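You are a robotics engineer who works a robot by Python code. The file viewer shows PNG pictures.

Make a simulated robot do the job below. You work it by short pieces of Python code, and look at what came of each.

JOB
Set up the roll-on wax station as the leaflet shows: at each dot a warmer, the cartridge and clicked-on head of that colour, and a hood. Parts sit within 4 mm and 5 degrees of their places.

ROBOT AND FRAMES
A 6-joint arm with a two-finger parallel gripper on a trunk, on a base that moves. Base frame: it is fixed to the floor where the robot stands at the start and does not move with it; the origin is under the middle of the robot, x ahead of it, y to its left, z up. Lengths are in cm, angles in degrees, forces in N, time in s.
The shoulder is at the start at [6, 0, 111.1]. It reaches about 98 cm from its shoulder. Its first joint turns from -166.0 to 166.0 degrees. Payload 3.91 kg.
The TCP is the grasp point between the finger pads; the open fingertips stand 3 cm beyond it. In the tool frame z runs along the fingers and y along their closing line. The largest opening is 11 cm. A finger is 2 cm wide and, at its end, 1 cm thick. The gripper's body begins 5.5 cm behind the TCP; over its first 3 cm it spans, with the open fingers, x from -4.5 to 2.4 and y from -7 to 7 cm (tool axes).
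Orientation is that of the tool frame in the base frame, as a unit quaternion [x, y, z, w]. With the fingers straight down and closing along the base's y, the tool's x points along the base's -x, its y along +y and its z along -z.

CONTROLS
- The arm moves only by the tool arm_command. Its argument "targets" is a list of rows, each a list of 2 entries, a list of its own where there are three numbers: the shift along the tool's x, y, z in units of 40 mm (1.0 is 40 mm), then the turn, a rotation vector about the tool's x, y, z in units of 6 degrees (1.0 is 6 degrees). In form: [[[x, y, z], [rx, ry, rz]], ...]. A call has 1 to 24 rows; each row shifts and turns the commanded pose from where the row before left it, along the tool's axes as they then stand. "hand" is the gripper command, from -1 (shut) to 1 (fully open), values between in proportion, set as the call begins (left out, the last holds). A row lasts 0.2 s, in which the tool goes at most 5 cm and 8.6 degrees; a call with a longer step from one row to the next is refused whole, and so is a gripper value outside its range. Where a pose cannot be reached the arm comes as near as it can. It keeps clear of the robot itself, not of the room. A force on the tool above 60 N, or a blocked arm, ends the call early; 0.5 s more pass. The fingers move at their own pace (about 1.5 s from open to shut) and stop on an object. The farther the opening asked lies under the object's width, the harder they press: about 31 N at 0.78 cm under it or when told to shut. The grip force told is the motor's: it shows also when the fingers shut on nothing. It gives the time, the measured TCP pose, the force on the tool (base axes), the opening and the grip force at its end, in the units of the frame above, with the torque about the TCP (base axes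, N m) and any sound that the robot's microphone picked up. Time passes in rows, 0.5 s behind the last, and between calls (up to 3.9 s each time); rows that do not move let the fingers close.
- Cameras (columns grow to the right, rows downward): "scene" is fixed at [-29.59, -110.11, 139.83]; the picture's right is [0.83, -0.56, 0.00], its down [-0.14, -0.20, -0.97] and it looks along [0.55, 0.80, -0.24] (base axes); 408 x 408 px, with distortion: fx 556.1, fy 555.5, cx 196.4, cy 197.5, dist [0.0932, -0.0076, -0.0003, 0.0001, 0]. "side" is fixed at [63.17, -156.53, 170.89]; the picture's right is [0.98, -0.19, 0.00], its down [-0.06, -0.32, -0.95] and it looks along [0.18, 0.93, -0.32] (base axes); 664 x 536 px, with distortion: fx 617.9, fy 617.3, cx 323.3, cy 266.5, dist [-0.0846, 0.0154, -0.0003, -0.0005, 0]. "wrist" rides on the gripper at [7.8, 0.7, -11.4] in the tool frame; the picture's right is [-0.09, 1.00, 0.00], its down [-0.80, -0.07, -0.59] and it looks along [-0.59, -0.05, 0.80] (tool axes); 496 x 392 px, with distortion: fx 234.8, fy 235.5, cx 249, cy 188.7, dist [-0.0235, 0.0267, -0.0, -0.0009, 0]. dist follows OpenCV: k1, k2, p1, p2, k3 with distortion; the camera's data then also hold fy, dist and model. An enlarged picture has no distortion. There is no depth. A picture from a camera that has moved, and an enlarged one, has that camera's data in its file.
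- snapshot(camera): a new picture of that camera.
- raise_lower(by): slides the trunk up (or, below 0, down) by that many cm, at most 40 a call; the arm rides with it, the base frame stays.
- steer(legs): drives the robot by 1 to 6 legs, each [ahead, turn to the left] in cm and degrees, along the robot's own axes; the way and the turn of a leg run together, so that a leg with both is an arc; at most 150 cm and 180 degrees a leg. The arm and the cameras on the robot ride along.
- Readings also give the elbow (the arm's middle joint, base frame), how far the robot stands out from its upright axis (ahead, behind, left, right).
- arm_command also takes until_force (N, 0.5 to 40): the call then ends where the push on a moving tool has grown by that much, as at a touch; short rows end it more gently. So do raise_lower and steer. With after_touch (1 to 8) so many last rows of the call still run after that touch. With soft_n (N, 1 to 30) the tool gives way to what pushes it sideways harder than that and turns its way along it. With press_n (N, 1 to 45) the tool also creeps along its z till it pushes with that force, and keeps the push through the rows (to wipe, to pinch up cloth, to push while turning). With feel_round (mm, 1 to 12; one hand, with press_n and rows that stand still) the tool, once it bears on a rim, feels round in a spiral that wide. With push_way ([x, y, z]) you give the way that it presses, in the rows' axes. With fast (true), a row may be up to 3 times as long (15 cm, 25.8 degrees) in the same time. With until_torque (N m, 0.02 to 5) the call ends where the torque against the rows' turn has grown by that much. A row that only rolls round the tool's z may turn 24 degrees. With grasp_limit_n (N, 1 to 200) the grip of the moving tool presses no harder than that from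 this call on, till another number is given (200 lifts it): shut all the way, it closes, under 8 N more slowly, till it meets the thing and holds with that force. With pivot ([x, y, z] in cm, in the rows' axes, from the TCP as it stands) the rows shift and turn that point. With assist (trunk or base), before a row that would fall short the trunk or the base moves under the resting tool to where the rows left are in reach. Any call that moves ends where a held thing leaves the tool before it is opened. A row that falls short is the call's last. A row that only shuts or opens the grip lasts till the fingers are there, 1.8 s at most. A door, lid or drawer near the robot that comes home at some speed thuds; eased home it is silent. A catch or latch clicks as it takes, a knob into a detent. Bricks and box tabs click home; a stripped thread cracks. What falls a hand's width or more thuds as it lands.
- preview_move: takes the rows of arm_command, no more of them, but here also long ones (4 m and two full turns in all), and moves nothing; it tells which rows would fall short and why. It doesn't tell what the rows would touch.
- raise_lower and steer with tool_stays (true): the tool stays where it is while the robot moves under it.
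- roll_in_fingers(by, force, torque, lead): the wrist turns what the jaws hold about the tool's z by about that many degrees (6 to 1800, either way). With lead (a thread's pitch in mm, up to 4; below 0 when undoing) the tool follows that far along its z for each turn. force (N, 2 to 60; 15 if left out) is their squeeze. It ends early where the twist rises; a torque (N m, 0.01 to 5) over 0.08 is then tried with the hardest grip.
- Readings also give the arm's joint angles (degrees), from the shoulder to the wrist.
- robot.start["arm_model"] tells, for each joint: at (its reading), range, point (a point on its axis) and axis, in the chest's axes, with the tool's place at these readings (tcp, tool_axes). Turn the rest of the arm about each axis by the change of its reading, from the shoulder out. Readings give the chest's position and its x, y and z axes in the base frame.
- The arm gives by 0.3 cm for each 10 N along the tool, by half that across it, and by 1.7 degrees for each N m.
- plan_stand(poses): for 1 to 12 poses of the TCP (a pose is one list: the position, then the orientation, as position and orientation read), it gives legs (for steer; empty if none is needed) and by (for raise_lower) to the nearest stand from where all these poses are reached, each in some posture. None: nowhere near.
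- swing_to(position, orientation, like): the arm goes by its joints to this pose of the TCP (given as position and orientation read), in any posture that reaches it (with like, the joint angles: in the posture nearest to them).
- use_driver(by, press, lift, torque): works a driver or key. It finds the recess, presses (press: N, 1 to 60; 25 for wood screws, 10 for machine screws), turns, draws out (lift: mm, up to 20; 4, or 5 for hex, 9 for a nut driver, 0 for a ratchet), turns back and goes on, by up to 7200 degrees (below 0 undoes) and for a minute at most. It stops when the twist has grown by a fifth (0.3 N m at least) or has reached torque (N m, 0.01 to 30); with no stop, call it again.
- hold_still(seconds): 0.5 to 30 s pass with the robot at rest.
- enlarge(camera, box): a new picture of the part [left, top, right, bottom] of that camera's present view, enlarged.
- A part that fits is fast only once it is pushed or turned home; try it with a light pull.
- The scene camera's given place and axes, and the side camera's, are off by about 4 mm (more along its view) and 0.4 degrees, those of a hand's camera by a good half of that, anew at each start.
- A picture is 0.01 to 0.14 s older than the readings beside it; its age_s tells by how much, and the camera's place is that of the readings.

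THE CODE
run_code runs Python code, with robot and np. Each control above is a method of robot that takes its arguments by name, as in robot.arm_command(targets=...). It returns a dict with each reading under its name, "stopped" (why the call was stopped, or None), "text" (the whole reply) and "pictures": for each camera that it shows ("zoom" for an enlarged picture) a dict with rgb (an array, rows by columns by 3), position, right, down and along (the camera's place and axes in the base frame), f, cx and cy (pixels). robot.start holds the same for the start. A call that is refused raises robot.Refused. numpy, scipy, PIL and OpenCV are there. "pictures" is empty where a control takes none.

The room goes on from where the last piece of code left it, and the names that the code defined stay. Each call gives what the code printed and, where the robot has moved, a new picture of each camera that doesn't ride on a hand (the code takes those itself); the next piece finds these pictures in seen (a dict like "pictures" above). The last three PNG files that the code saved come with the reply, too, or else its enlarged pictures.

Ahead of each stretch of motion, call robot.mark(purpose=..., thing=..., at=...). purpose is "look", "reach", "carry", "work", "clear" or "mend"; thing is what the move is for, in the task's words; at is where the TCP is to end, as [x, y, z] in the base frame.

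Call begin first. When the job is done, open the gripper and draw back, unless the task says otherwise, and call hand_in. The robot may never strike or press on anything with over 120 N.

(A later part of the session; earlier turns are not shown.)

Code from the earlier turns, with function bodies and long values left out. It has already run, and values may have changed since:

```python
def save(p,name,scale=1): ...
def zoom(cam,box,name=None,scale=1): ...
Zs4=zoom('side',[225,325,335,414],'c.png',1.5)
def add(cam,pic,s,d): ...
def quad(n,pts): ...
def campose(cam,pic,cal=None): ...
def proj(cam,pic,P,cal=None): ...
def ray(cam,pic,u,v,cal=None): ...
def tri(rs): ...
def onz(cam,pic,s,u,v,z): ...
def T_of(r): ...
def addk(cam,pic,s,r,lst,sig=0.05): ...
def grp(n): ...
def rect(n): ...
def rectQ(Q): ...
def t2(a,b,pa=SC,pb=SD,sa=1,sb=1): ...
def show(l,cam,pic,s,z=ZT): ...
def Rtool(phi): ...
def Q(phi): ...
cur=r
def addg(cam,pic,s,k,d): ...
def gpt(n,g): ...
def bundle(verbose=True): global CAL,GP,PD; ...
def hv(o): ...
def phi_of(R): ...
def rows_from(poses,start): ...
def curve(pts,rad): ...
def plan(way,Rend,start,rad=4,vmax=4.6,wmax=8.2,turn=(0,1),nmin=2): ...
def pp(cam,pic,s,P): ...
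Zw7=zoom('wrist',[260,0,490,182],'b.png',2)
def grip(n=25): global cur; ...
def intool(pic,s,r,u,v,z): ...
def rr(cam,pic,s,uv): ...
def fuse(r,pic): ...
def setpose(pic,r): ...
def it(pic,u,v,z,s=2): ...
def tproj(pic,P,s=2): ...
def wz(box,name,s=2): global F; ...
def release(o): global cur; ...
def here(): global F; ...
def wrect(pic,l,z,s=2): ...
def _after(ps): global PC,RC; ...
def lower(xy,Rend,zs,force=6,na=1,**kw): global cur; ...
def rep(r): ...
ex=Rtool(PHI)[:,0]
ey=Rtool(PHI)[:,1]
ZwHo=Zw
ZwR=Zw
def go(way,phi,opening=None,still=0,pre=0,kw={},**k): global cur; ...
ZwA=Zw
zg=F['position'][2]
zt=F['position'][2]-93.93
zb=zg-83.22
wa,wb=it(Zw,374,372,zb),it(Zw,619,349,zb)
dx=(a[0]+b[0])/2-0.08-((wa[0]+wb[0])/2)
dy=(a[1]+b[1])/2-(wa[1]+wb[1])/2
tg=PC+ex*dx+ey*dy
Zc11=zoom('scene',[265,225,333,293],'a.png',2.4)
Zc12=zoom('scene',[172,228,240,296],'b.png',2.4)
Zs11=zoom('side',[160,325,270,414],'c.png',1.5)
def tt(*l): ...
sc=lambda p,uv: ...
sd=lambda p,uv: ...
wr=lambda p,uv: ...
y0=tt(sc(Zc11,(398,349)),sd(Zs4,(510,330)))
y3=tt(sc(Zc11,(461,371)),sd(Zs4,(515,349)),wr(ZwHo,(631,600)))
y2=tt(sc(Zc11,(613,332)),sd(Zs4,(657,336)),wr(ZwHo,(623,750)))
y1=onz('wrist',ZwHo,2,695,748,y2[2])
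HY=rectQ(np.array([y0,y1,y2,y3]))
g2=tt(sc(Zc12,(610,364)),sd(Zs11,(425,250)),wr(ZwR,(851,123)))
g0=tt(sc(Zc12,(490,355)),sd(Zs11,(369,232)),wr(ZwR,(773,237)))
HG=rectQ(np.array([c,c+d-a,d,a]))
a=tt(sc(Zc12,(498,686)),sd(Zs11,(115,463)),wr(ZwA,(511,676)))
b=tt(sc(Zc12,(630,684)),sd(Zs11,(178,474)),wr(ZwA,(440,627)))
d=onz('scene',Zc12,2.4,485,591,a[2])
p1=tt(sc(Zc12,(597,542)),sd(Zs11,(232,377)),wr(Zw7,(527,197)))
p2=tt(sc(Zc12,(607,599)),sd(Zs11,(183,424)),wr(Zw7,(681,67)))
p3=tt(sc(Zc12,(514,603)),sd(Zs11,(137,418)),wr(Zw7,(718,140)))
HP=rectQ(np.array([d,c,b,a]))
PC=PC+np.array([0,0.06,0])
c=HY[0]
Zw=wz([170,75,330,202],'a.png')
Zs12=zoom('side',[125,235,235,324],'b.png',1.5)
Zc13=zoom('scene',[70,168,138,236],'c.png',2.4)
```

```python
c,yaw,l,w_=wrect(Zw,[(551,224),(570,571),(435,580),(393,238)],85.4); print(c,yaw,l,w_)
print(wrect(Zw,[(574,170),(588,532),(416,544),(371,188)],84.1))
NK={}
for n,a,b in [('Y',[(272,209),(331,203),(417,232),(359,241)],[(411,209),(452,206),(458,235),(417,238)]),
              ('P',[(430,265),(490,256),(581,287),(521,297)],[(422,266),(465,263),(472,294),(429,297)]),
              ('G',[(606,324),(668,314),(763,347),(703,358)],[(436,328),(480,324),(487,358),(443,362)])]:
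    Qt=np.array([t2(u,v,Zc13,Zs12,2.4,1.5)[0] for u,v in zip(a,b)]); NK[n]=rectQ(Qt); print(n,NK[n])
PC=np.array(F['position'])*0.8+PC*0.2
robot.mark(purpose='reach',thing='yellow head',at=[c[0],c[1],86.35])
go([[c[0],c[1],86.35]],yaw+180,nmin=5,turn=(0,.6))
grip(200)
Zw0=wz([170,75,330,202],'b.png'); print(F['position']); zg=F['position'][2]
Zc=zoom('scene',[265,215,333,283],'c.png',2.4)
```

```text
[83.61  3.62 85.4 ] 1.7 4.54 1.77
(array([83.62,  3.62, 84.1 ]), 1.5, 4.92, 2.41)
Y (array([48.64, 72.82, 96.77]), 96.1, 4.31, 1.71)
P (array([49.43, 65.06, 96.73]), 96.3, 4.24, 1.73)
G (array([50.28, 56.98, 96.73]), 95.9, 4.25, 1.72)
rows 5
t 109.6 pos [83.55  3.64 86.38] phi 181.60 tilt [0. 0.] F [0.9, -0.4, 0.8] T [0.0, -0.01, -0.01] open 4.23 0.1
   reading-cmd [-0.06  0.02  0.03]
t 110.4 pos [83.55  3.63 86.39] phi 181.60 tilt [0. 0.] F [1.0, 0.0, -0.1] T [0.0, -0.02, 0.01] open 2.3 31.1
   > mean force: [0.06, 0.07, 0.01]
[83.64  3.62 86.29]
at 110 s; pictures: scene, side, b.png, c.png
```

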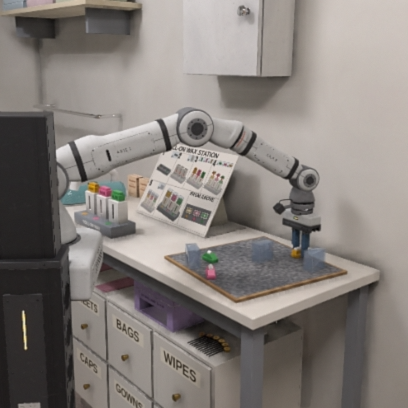

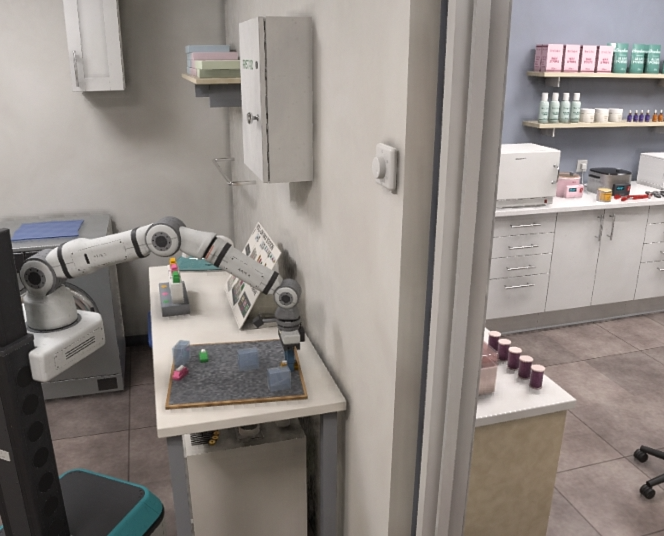

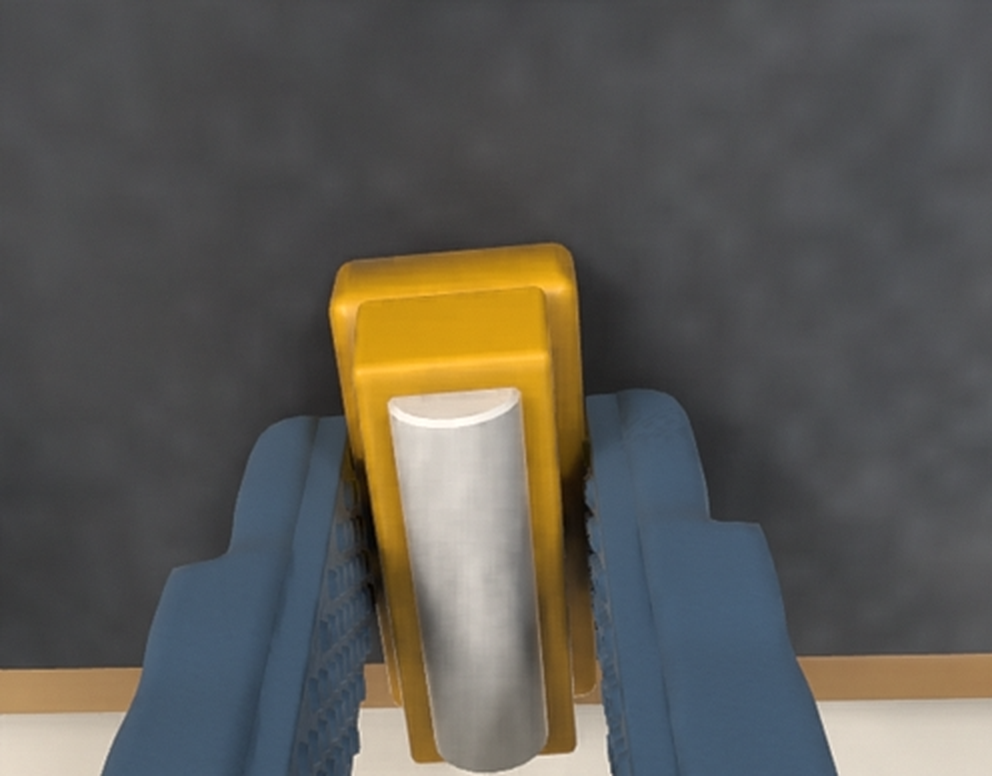

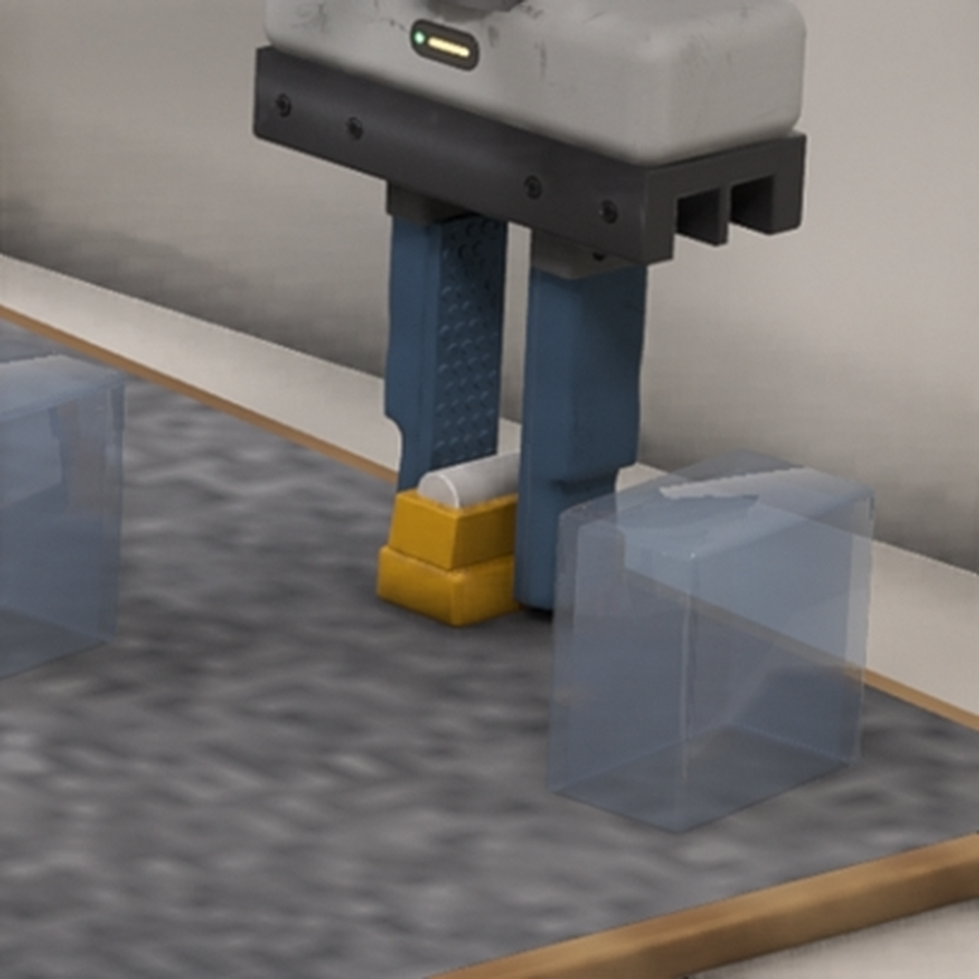

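```python
zg=86.33
print('in hand',rectQ(np.array([it(Zw0,u,v,zg-85.4) for u,v in [(551,353),(576,751),(412,763),(353,371)]])),it(Zw0,340,263,zg-83.25),it(Zw0,570,241,zg-83.25))
tg=NK['Y'][0]
robot.mark(purpose='carry',thing='yellow head',at=[tg[0],tg[1],99.2])
go([[PC[0],PC[1],97],[tg[0],tg[1],104.5],[tg[0],tg[1],101.6]],275.9,rad=[5,2.9],turn=(.1,.92))
Zw=wz([185,75,305,170],'a.png'); print(F['position'],np.degrees(T_of(F)[1][:2,2]))
Zs=zoom('side',[120,205,230,294],'b.png',1.5)
Zc=zoom('scene',[62,145,130,213],'c.png',2.4)
```

```text
in hand (array([0.11, 0.01, 0.93]), 0.0, 4.51, 1.76) [ 2.58 -1.13  3.08] [2.6  1.17 3.08]
rows 23
t 115.5 pos [ 48.83  72.76 101.71] phi 275.59 tilt [-0.08  0.08] F [0.8, -0.3, 0.0] T [0.03, -0.03, -0.04] open 2.3 30.2
   reading-cmd [ 0.19 -0.06  0.11]
[ 48.79  72.81 101.69] [-0.16  0.04]
at 115 s; pictures: scene, side, a.png, b.png, c.png
```

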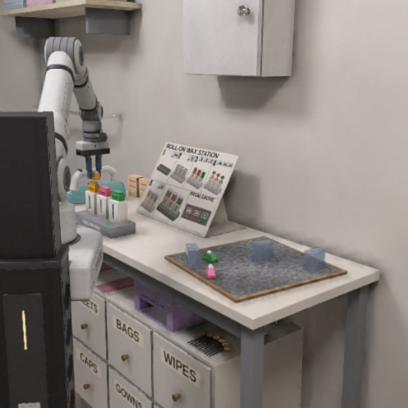

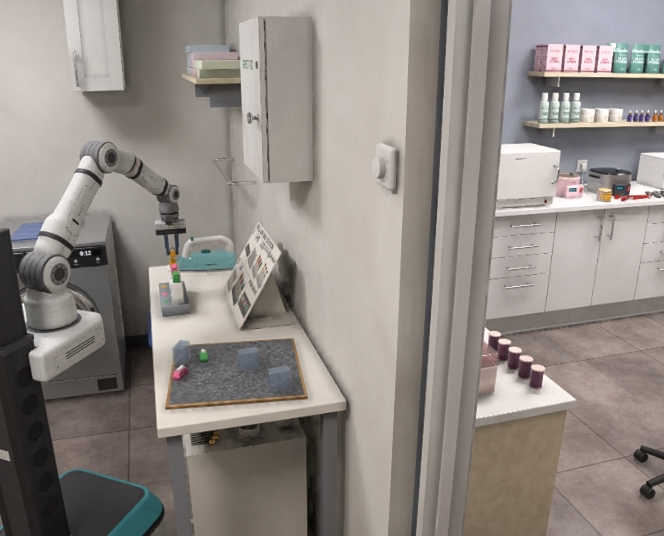

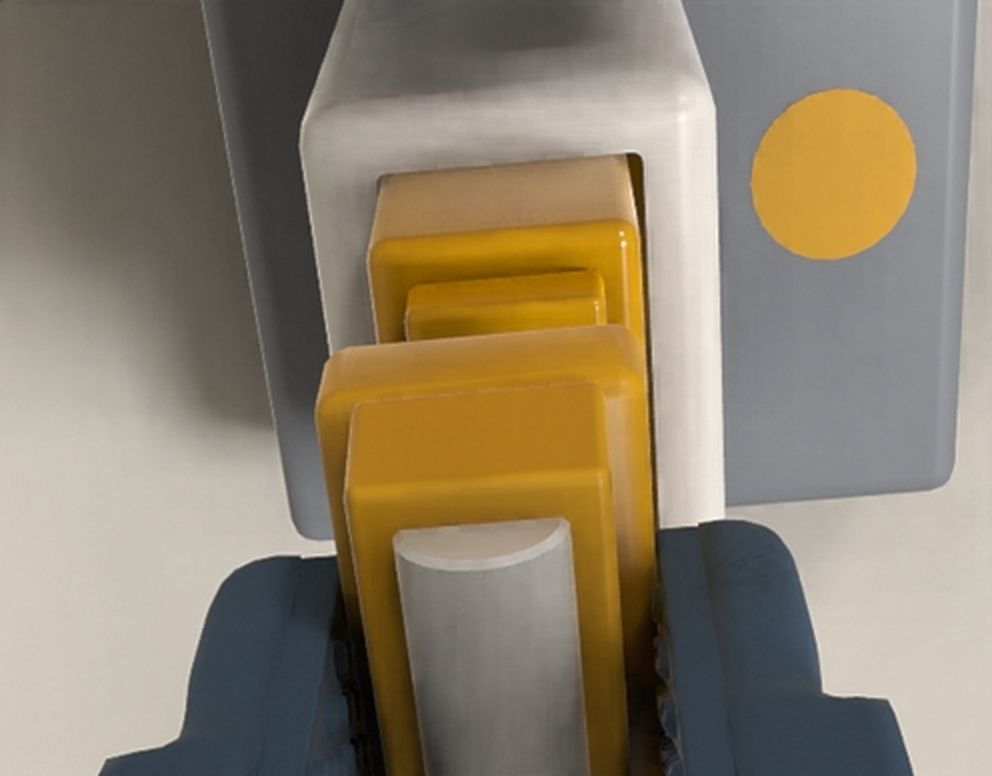

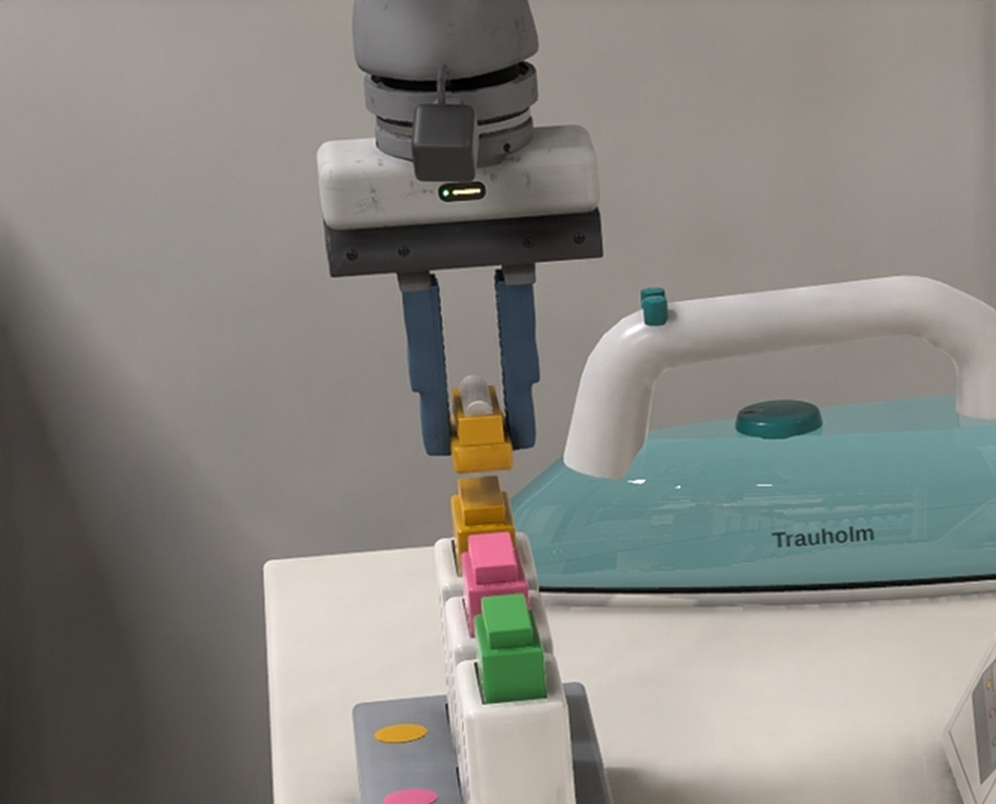

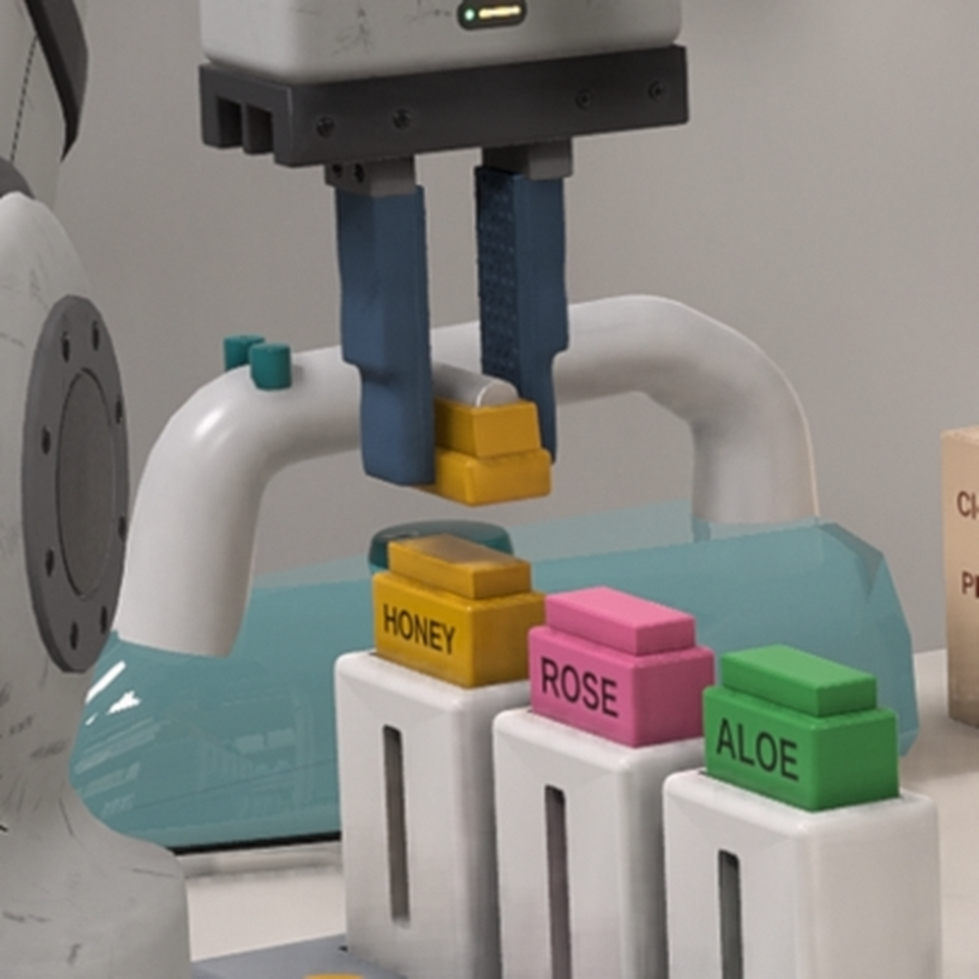

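```python
Z=F['position'][2]
n1,n2=it(Zw,403,312,Z-96.72),it(Zw,605,294,Z-96.72); b1,b2=it(Zw,407,286,Z-95.95),it(Zw,601,269,Z-95.95); s1,s2=it(Zw,368,245,Z-95.88),it(Zw,638,222,Z-95.88)
h1,h2=it(Zw,328,351,3.08),it(Zw,630,323,3.08)
print(n1,n2,b1,b2,s1,s2,h1,h2)
dx=(b1[0]+b2[0])/2-2.16-0.11; dy=(n1[1]+n2[1]+s1[1]+s2[1])/4-0.01; print(dx,dy)
assert abs(dx)<.3 and abs(dy)<.3
tg=PC+ex*dx+ey*dy
robot.mark(purpose='work',thing='yellow head',at=[tg[0],tg[1],99.2])
lower(tg,276.0,[101.15,100.7,100.35,100.1,99.9,99.7,99.55,99.4,99.25,99.1,98.95,98.8,98.65,98.5,98.35,98.2],force=15)
Zc=zoom('scene',[62,145,130,213],'c.png',2.4)
Zw=wz([185,75,305,170],'a.png'); print(F['position'])
```

```text
[ 2.19 -0.72  4.97] [2.19 0.98 4.97] [ 2.16 -0.73  5.74] [2.16 0.97 5.74] [ 2.51 -1.02  5.81] [2.51 1.31 5.81] [ 2.58 -1.13  3.08] [2.6  1.13 3.08]
-0.11270638461100559 0.12778759668125628
t 119.1 pos [48.67 73.07 99.46] phi 275.59 tilt [-0.08  0.08] F [0.1, 0.2, 3.0] T [-0.01, 0.01, 0.01] open 2.3 31.5
   > heard: snap
   > stopped in row 16: the force on the tool changed by as much as was asked; the commanded pose now lies on the row's line, as far along as the tool got
   !! stopped
   reading-cmd [0.16 0.15 0.  ]
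[48.69 73.09 99.39]
at 119 s; pictures: scene, side, c.png, a.png
```

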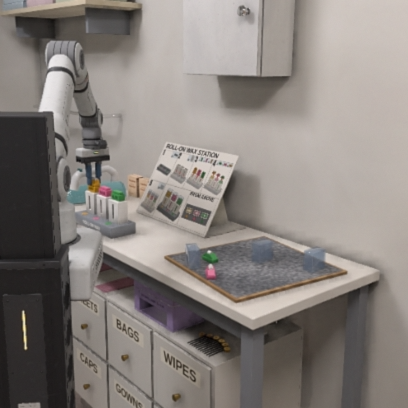

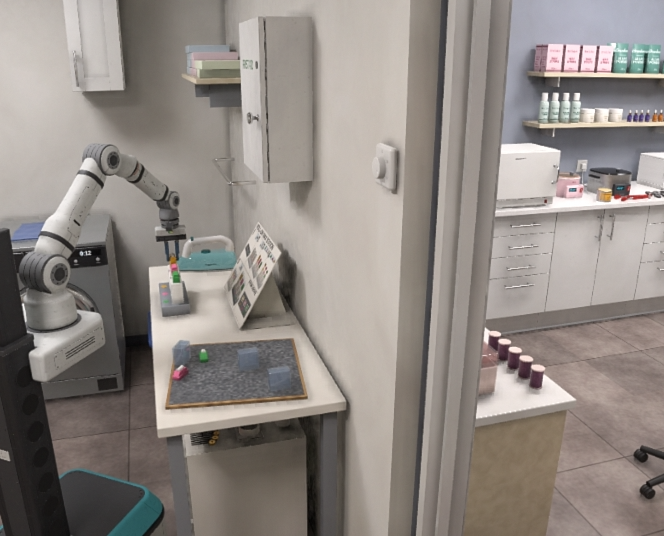

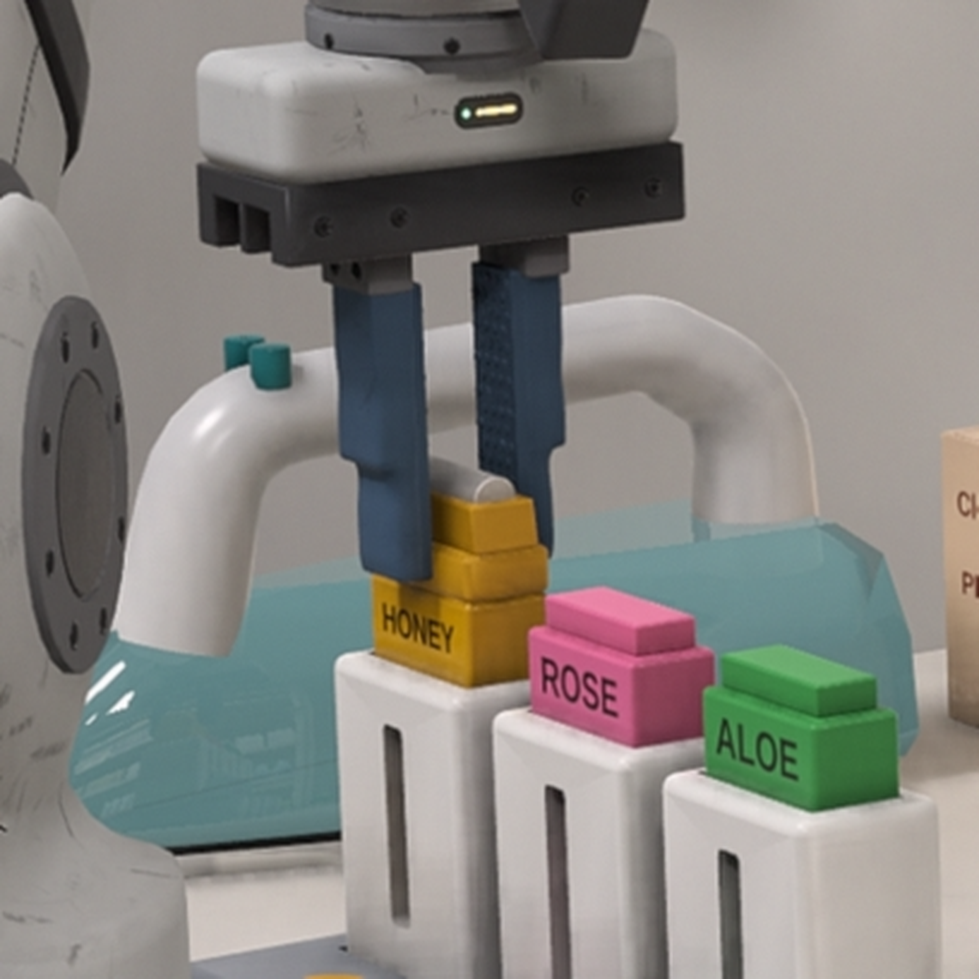

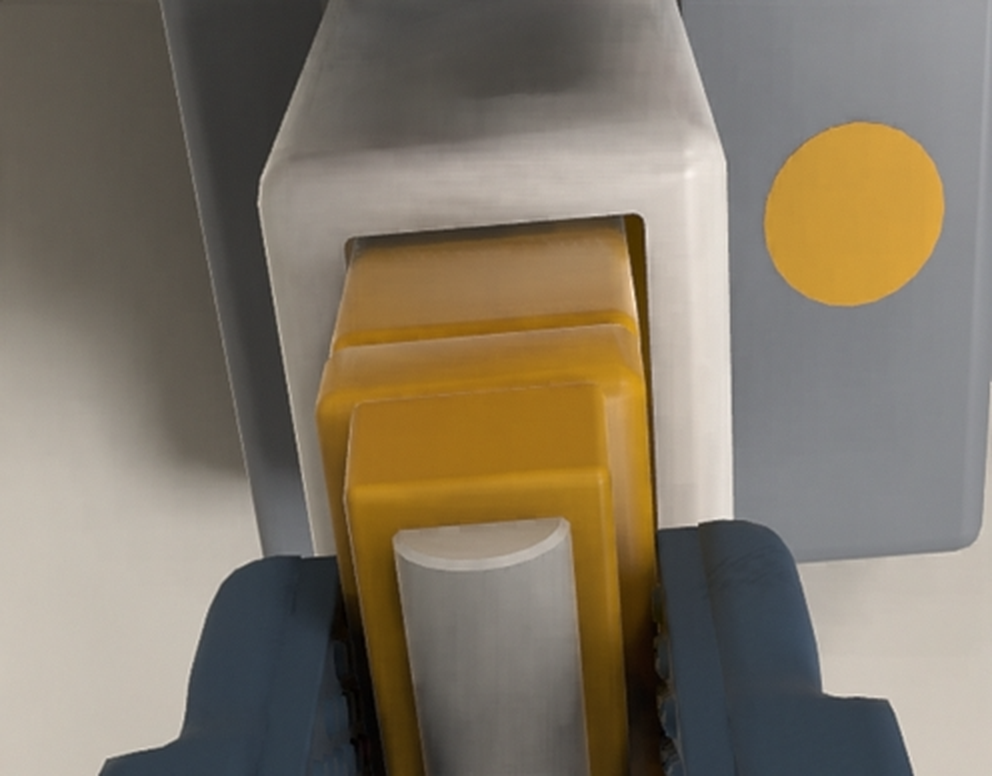

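```python
PC=np.array([48.66,73.03,99.38]); RC=Rtool(275.7)
robot.mark(purpose='work',thing='yellow head',at=[PC[0],PC[1],PC[2]+0.6])
lower(PC,RC,[PC[2]+.2,PC[2]+.4,PC[2]+.6],force=8)
Zc=zoom('scene',[62,145,130,213],'c.png',2.4)
Zw=wz([185,75,305,170],'a.png'); print(F['position'])
```

```text
t 120.2 pos [48.81 72.89 99.81] phi 275.59 tilt [-0.24 -0.09] F [-0.2, 0.5, -0.8] T [0.03, -0.02, -0.04] open 2.3 30.9
   reading-cmd [ 0.15 -0.14 -0.17]
[48.78 72.94 99.8 ]
at 120 s; pictures: scene, side, c.png, a.png
```

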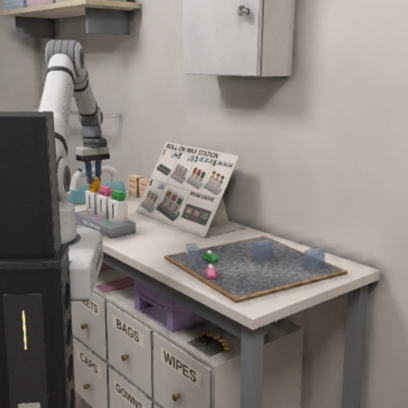

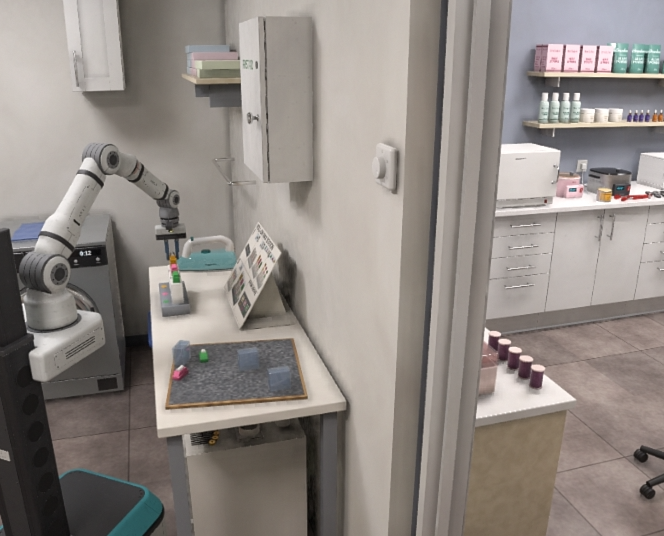

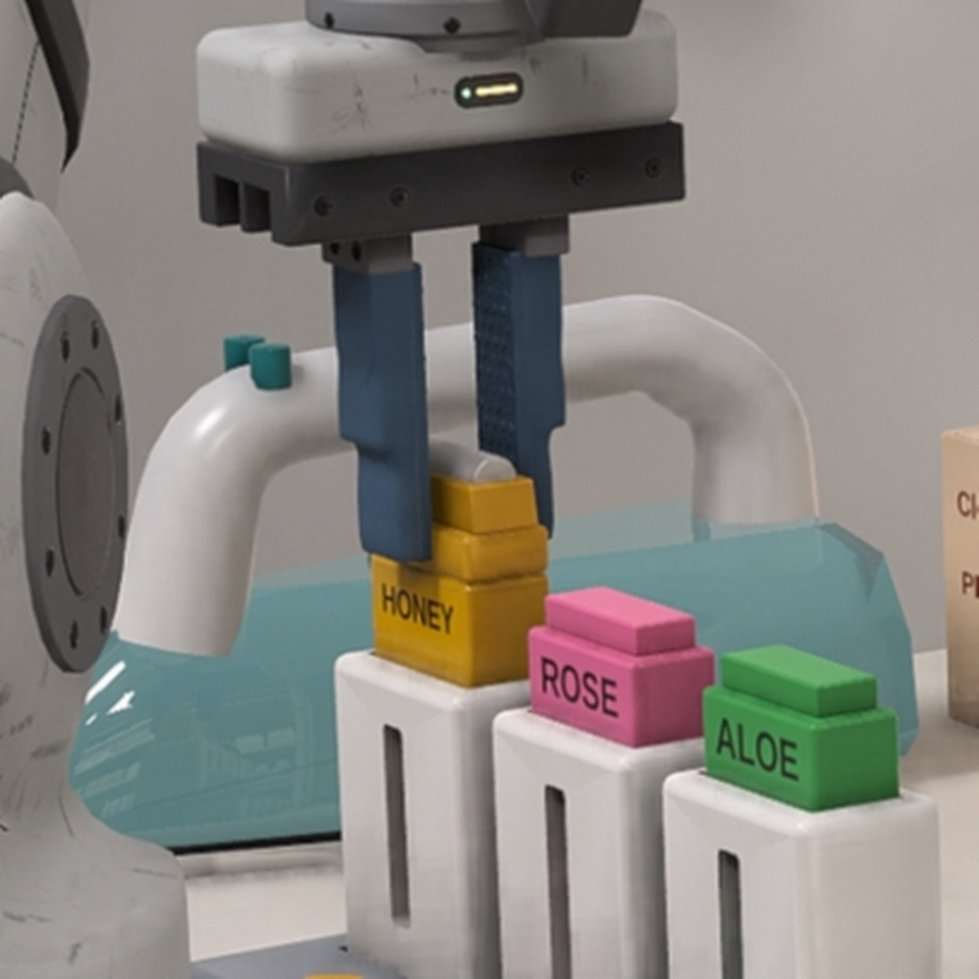

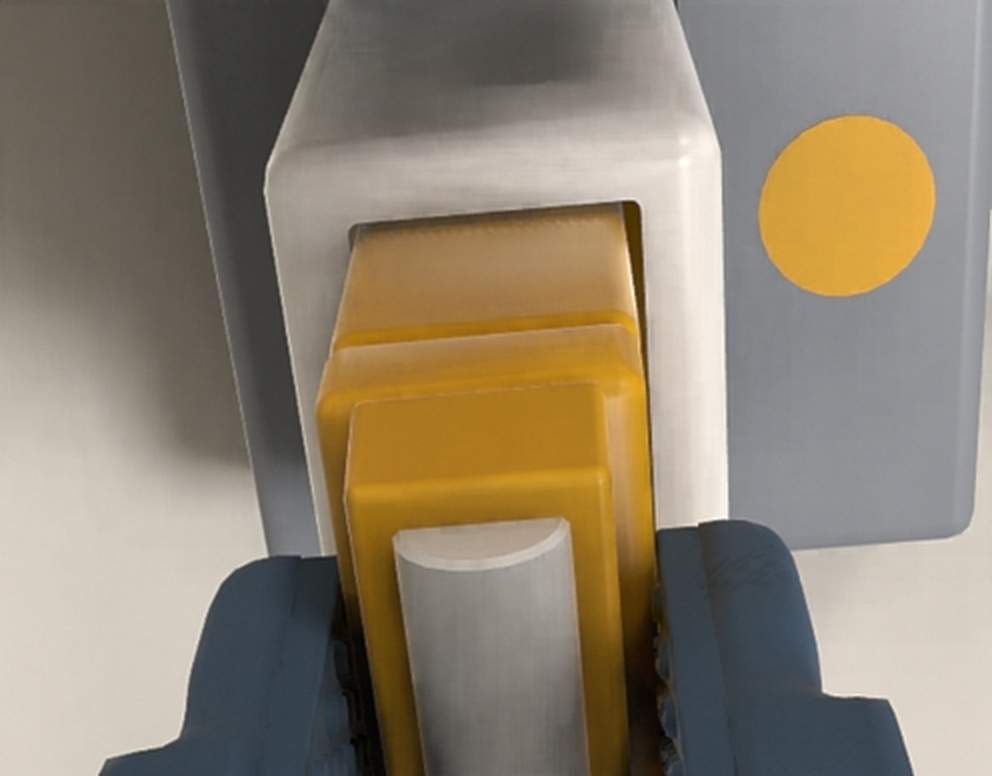

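```python
PC=np.array([48.70,73.0,99.85])
robot.mark(purpose='work',thing='yellow head',at=[PC[0],PC[1],99.3])
lower(PC,RC,[99.65,99.45,99.3,99.15,99.0,98.85,98.7],force=4)
assert cur['stopped']; PC[2]=99.3
robot.mark(purpose='clear',thing='yellow head',at=PC.tolist())
release(4.2)
c=HP[0]
robot.mark(purpose='reach',thing='pink head',at=[c[0],c[1],86.35])
go([[PC[0],PC[1],106],[c[0],c[1],97.5],[c[0],c[1],90.5]],238.5,rad=[3.2,4],turn=(.06,.9))
Zw=wz([170,75,330,202],'a.png'); print(F['position'],pp('wrist',Zw,2,[p1,p2,p3]))
```

```text
t 121.8 pos [48.54 72.92 99.36] phi 275.59 tilt [-0.08  0.08] F [0.1, 0.3, 0.6] T [0.0, 0.03, 0.01] open 2.3 31.5
   > stopped in row 6: the force on the tool changed by as much as was asked; the commanded pose now lies on the row's line, as far along as the tool got
   !! stopped
   reading-cmd [-0.16 -0.08  0.  ]
t 122.5 pos [48.55 72.95 99.32] phi 275.59 tilt [-0.16 -0.01] F [0.1, -0.3, -0.5] T [-0.01, 0.01, 0.01] open 4.22 0.1
   > mean force: [-0.13, -0.12, 0.28]
rows 21
t 127.1 pos [52.42  5.25 90.45] phi 238.82 tilt [0.03 0.41] F [-0.3, 0.2, -0.4] T [-0.02, 0.0, 0.0] open 4.22 0.0
   reading-cmd [ 0.2   0.04 -0.05]
[52.41  5.18 90.36] [[438.0, 521.0], [408.0, 287.0], [556.0, 267.0]]
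at 127 s; pictures: scene, side, a.png
```

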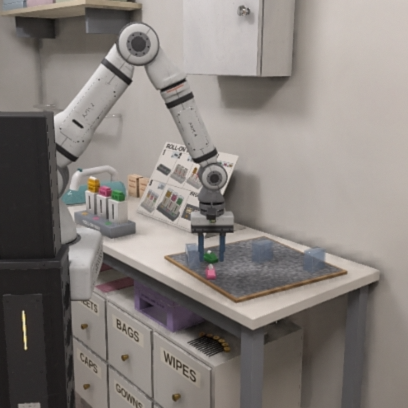

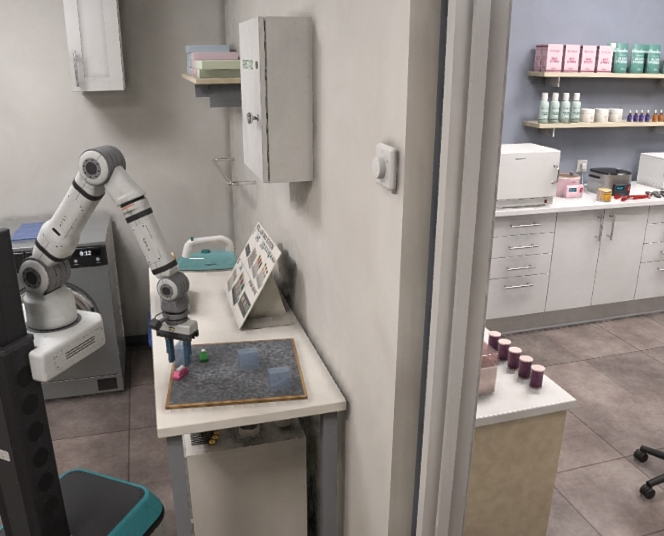

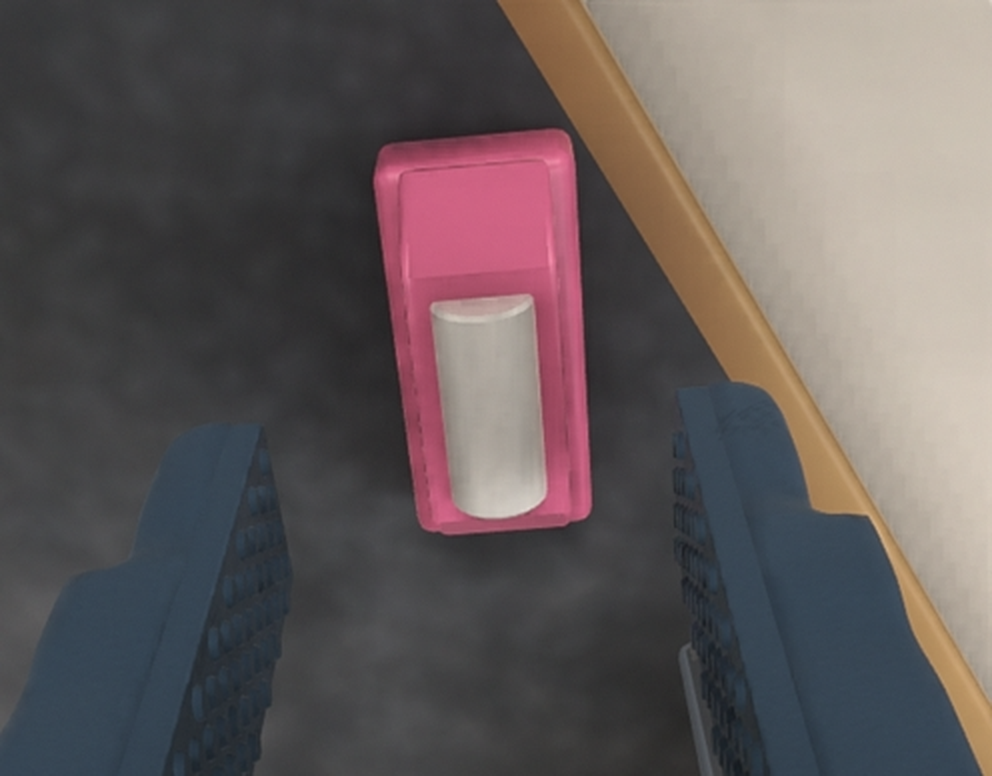

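```python
c,yaw,l,w_=wrect(Zw,[(557,266),(570,525),(439,535),(409,279)],85.38); print(c,yaw,l,w_)
print(wrect(Zw,[(576,152),(592,519),(419,533),(373,170)],84.1))
PC=np.array(F['position'])*0.8+PC*0.2
robot.mark(purpose='reach',thing='pink head',at=[c[0],c[1],86.35])
go([[c[0],c[1],86.35]],yaw+180,nmin=5,turn=(0,.6))
grip(200)
Zw0=wz([170,75,330,202],'b.png'); print(F['position']); zg=F['position'][2]
assert 2.2<cur['opening']<2.42
tg=NK['P'][0]
robot.mark(purpose='carry',thing='pink head',at=[tg[0],tg[1],99.3])
go([[PC[0],PC[1],98],[tg[0],tg[1],104.5],[tg[0],tg[1],101.6]],276.0,rad=[5,2.9],turn=(.12,.92),still=1)
Zw=wz([185,75,305,170],'a.png'); print(F['position'],np.degrees(T_of(F)[1][:2,2]))
```

```text
[52.25  5.33 85.38] 58.4 3.38 1.69
(array([52.23,  5.24, 84.1 ]), 58.5, 4.94, 2.39)
rows 5
t 128.4 pos [52.25  5.34 86.45] phi 238.82 tilt [0.09 0.31] F [-0.4, -0.2, -0.3] T [0.0, 0.03, 0.02] open 4.22 0.0
   reading-cmd [-0.    0.01  0.1 ]
t 129.2 pos [52.26  5.34 86.46] phi 238.82 tilt [0.09 0.31] F [-0.2, -0.2, 0.7] T [0.02, 0.0, -0.02] open 2.33 30.9
   > mean force: [-0.05, -0.45, 0.35]
[52.29  5.33 86.44]
rows 20
t 133.6 pos [ 49.31  65.02 101.61] phi 276.32 tilt [-0.33  0.14] F [-0.5, 0.0, 0.2] T [0.01, 0.03, -0.01] open 2.33 30.7
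   reading-cmd [-0.12 -0.04  0.01]
[ 49.24  65.08 101.55] [-0.32  0.05]
at 134 s; pictures: scene, side, b.png, a.png
```

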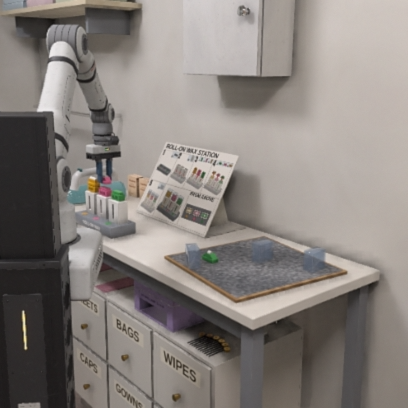

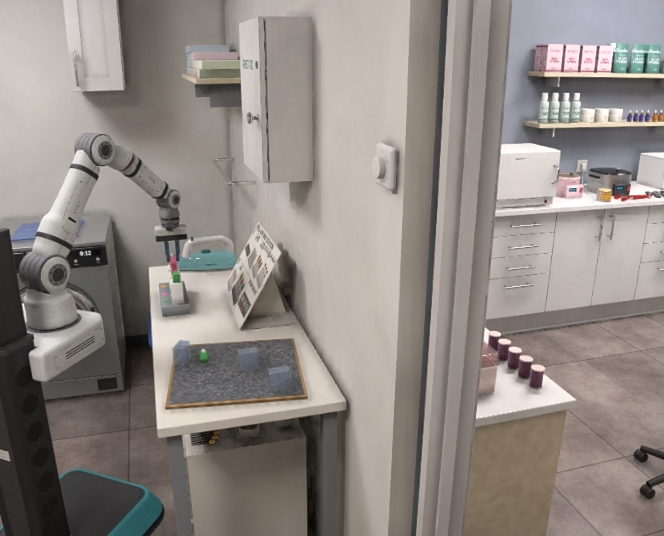

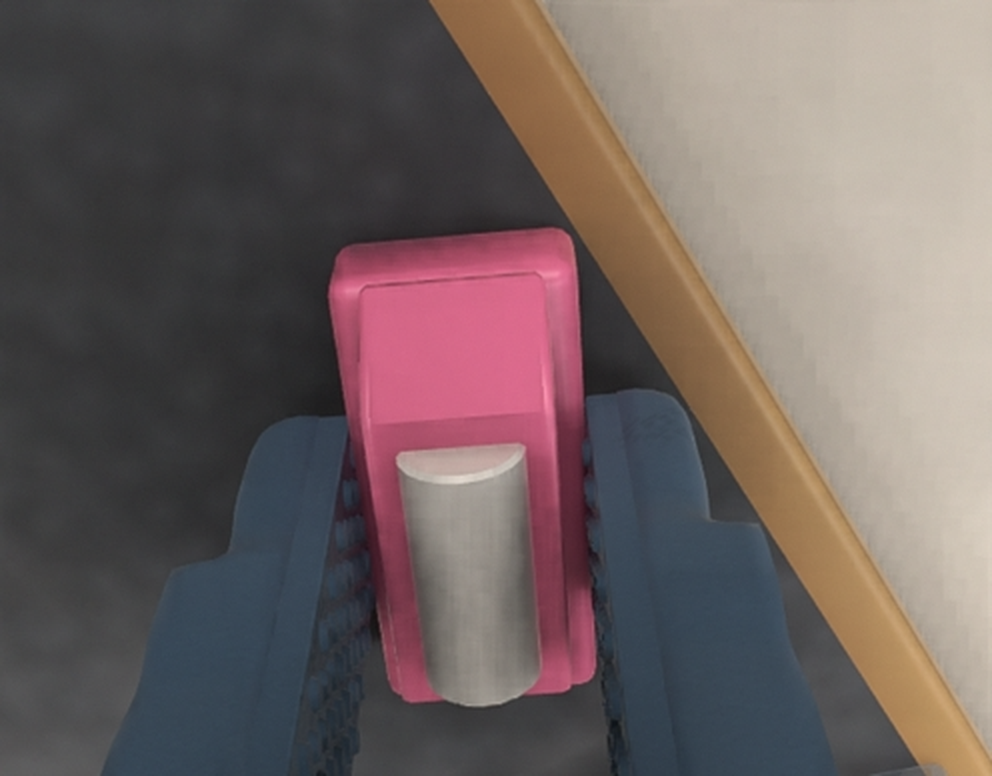

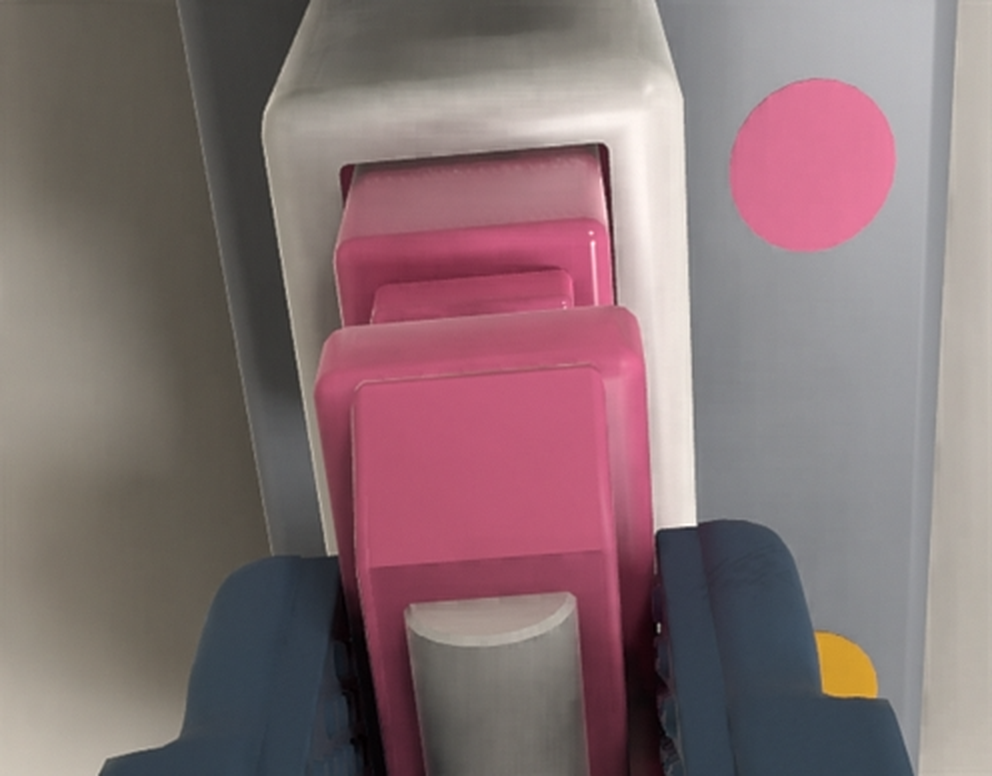

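```python
ih=rectQ(np.array([it(Zw0,u,v,zg-85.38) for u,v in [(555,411),(571,692),(403,703),(371,426)]])); print(ih)
ih2=rectQ(np.array([it(Zw0,u,v,zg-84.05) for u,v in [(578,268),(597,682),(389,694),(328,291)]])); print(ih2)
Z=F['position'][2]
b1,b2=it(Zw,375,286,Z-95.95),it(Zw,571,268,Z-95.95); s1,s2=it(Zw,334,245,Z-95.88),it(Zw,608,221,Z-95.88)
h1,h2=it(Zw,328,330,zg-83.2),it(Zw,632,305,zg-83.2)
print(b1,b2,s1,s2,h1,h2)
dx=(b1[0]+b2[0])/2-2.15-(ih[0][0]+ih2[0][0])/2; dy=(b1[1]+b2[1]+s1[1]+s2[1])/4-0.01; print(dx,dy)
assert abs(dx)<.3 and abs(dy)<.3
tg=PC+ex*dx+ey*dy
robot.mark(purpose='work',thing='pink head',at=[tg[0],tg[1],99.4])
lower(tg,275.8,[101.2,100.8,100.45,100.2,100.0,99.8,99.6,99.45,99.3,99.15,99.0,98.85,98.7,98.55,98.4,98.25,98.1],force=15)
Zc=zoom('scene',[68,150,136,218],'c.png',2.4)
Zw=wz([185,75,305,170],'a.png'); print(F['position'])
```

```text
(array([0.16, 0.02, 1.06]), 0.8, 3.2, 1.73)
(array([ 0.13, -0.  ,  2.39]), 0.3, 4.87, 2.41)
[ 2.23 -0.99  5.6 ] [2.23 0.71 5.6 ] [ 2.58 -1.3   5.67] [2.58 1.05 5.67] [ 2.68 -1.13  3.24] [2.67 1.15 3.24]
-0.06565304460124544 -0.14110838940031534
t 137.1 pos [49.35 65.2  99.45] phi 276.16 tilt [-0.09  0.24] F [0.2, -0.1, 1.7] T [0.03, 0.01, -0.03] open 2.33 30.9
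   > heard: snap
   > stopped in row 15: the force on the tool changed by as much as was asked; the commanded pose now lies on the row's line, as far along as the tool got
   !! stopped
   reading-cmd [-0.21  0.06  0.  ]
[49.36 65.13 99.42]
at 137 s; pictures: scene, side, c.png, a.png
```

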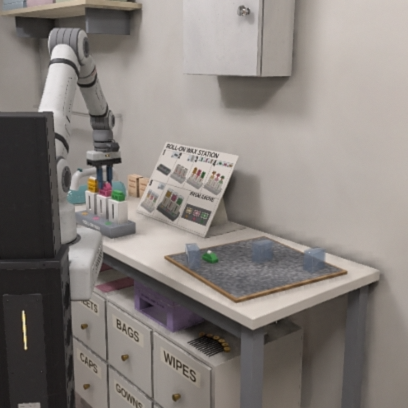

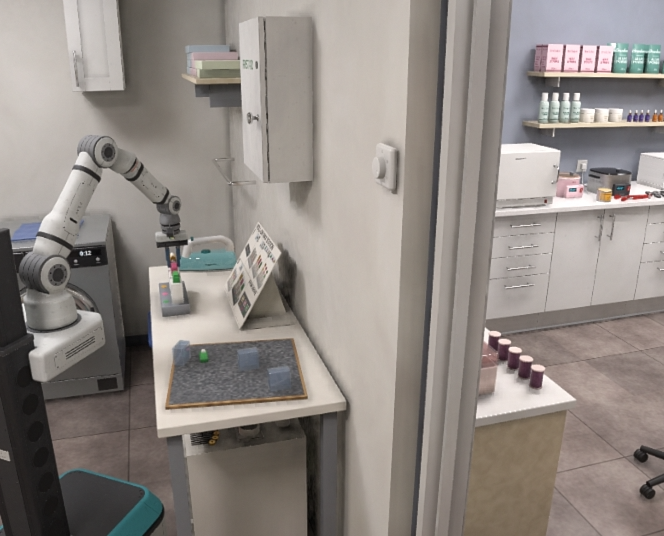

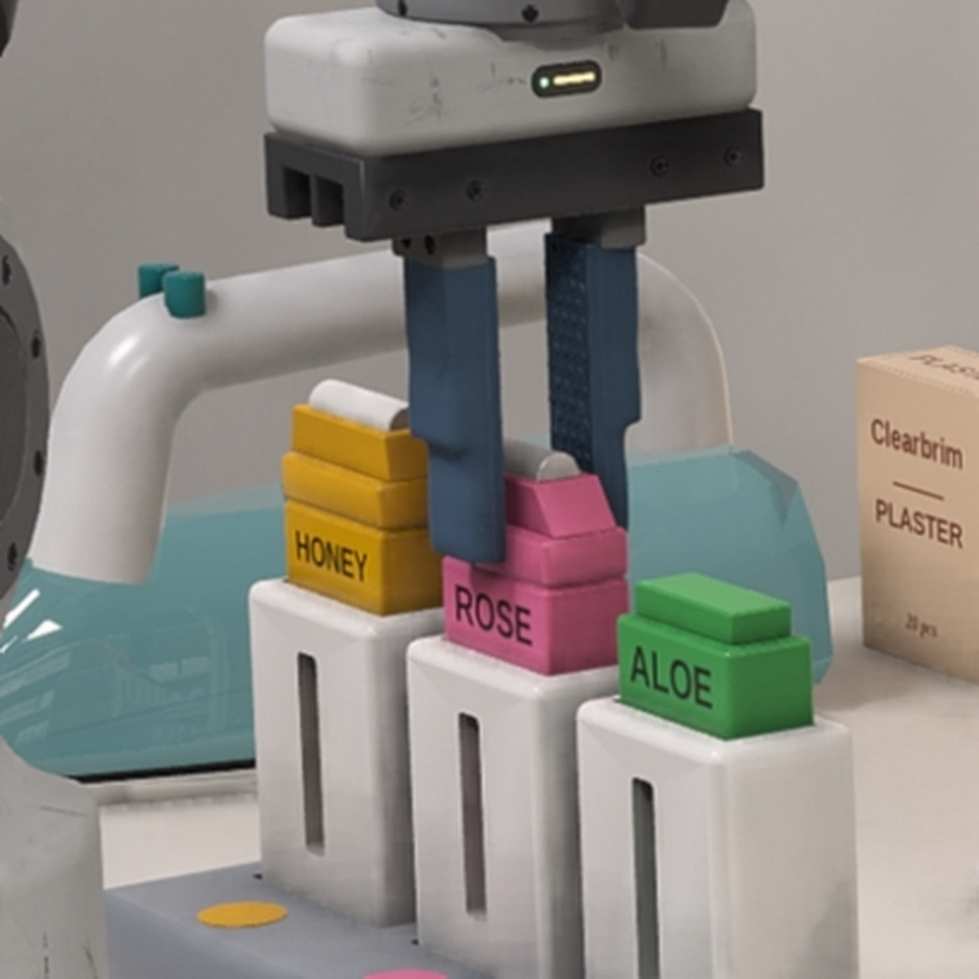

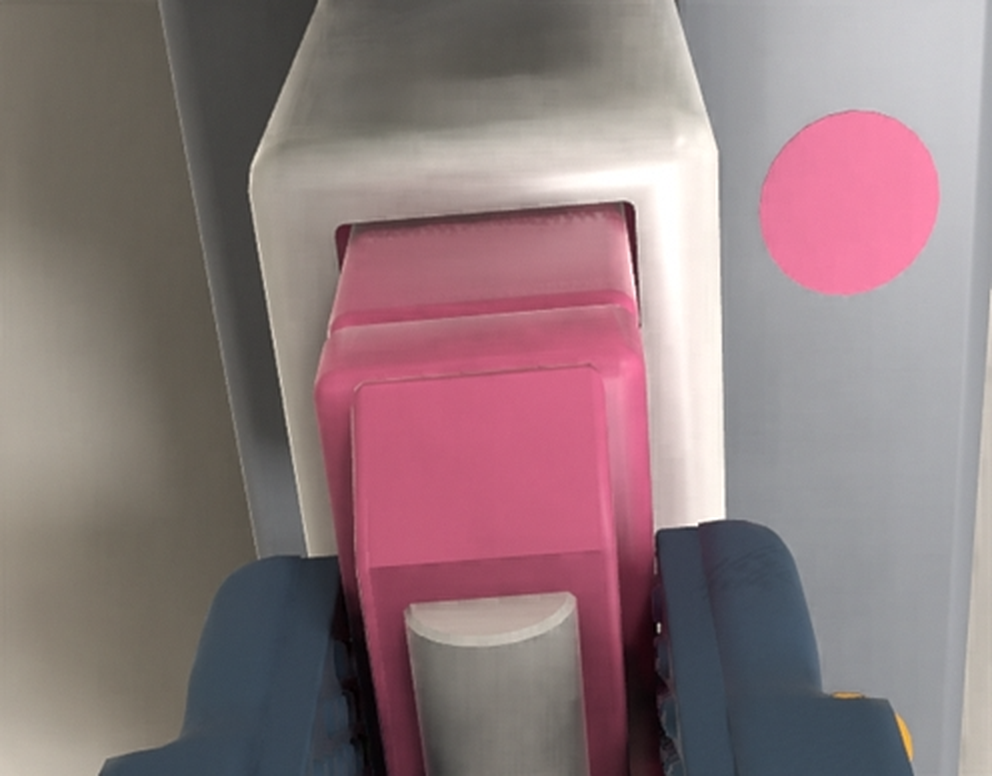

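```python
PC=np.array([49.40,65.13,99.34]); RC=Rtool(276.0)
robot.mark(purpose='work',thing='pink head',at=[PC[0],PC[1],PC[2]+0.6])
lower(PC,RC,[PC[2]+.2,PC[2]+.4,PC[2]+.6],force=8)
Zc=zoom('scene',[68,150,136,218],'c.png',2.4)
print(here()[0])
```

```text
t 138.1 pos [49.29 65.13 99.92] phi 276.16 tilt [-0.09  0.24] F [-1.1, -0.6, -1.0] T [0.01, 0.02, 0.0] open 2.33 30.8
   reading-cmd [-0.11  0.   -0.02]
[49.36 65.16 99.96]
at 138 s; pictures: scene, side, c.png
```

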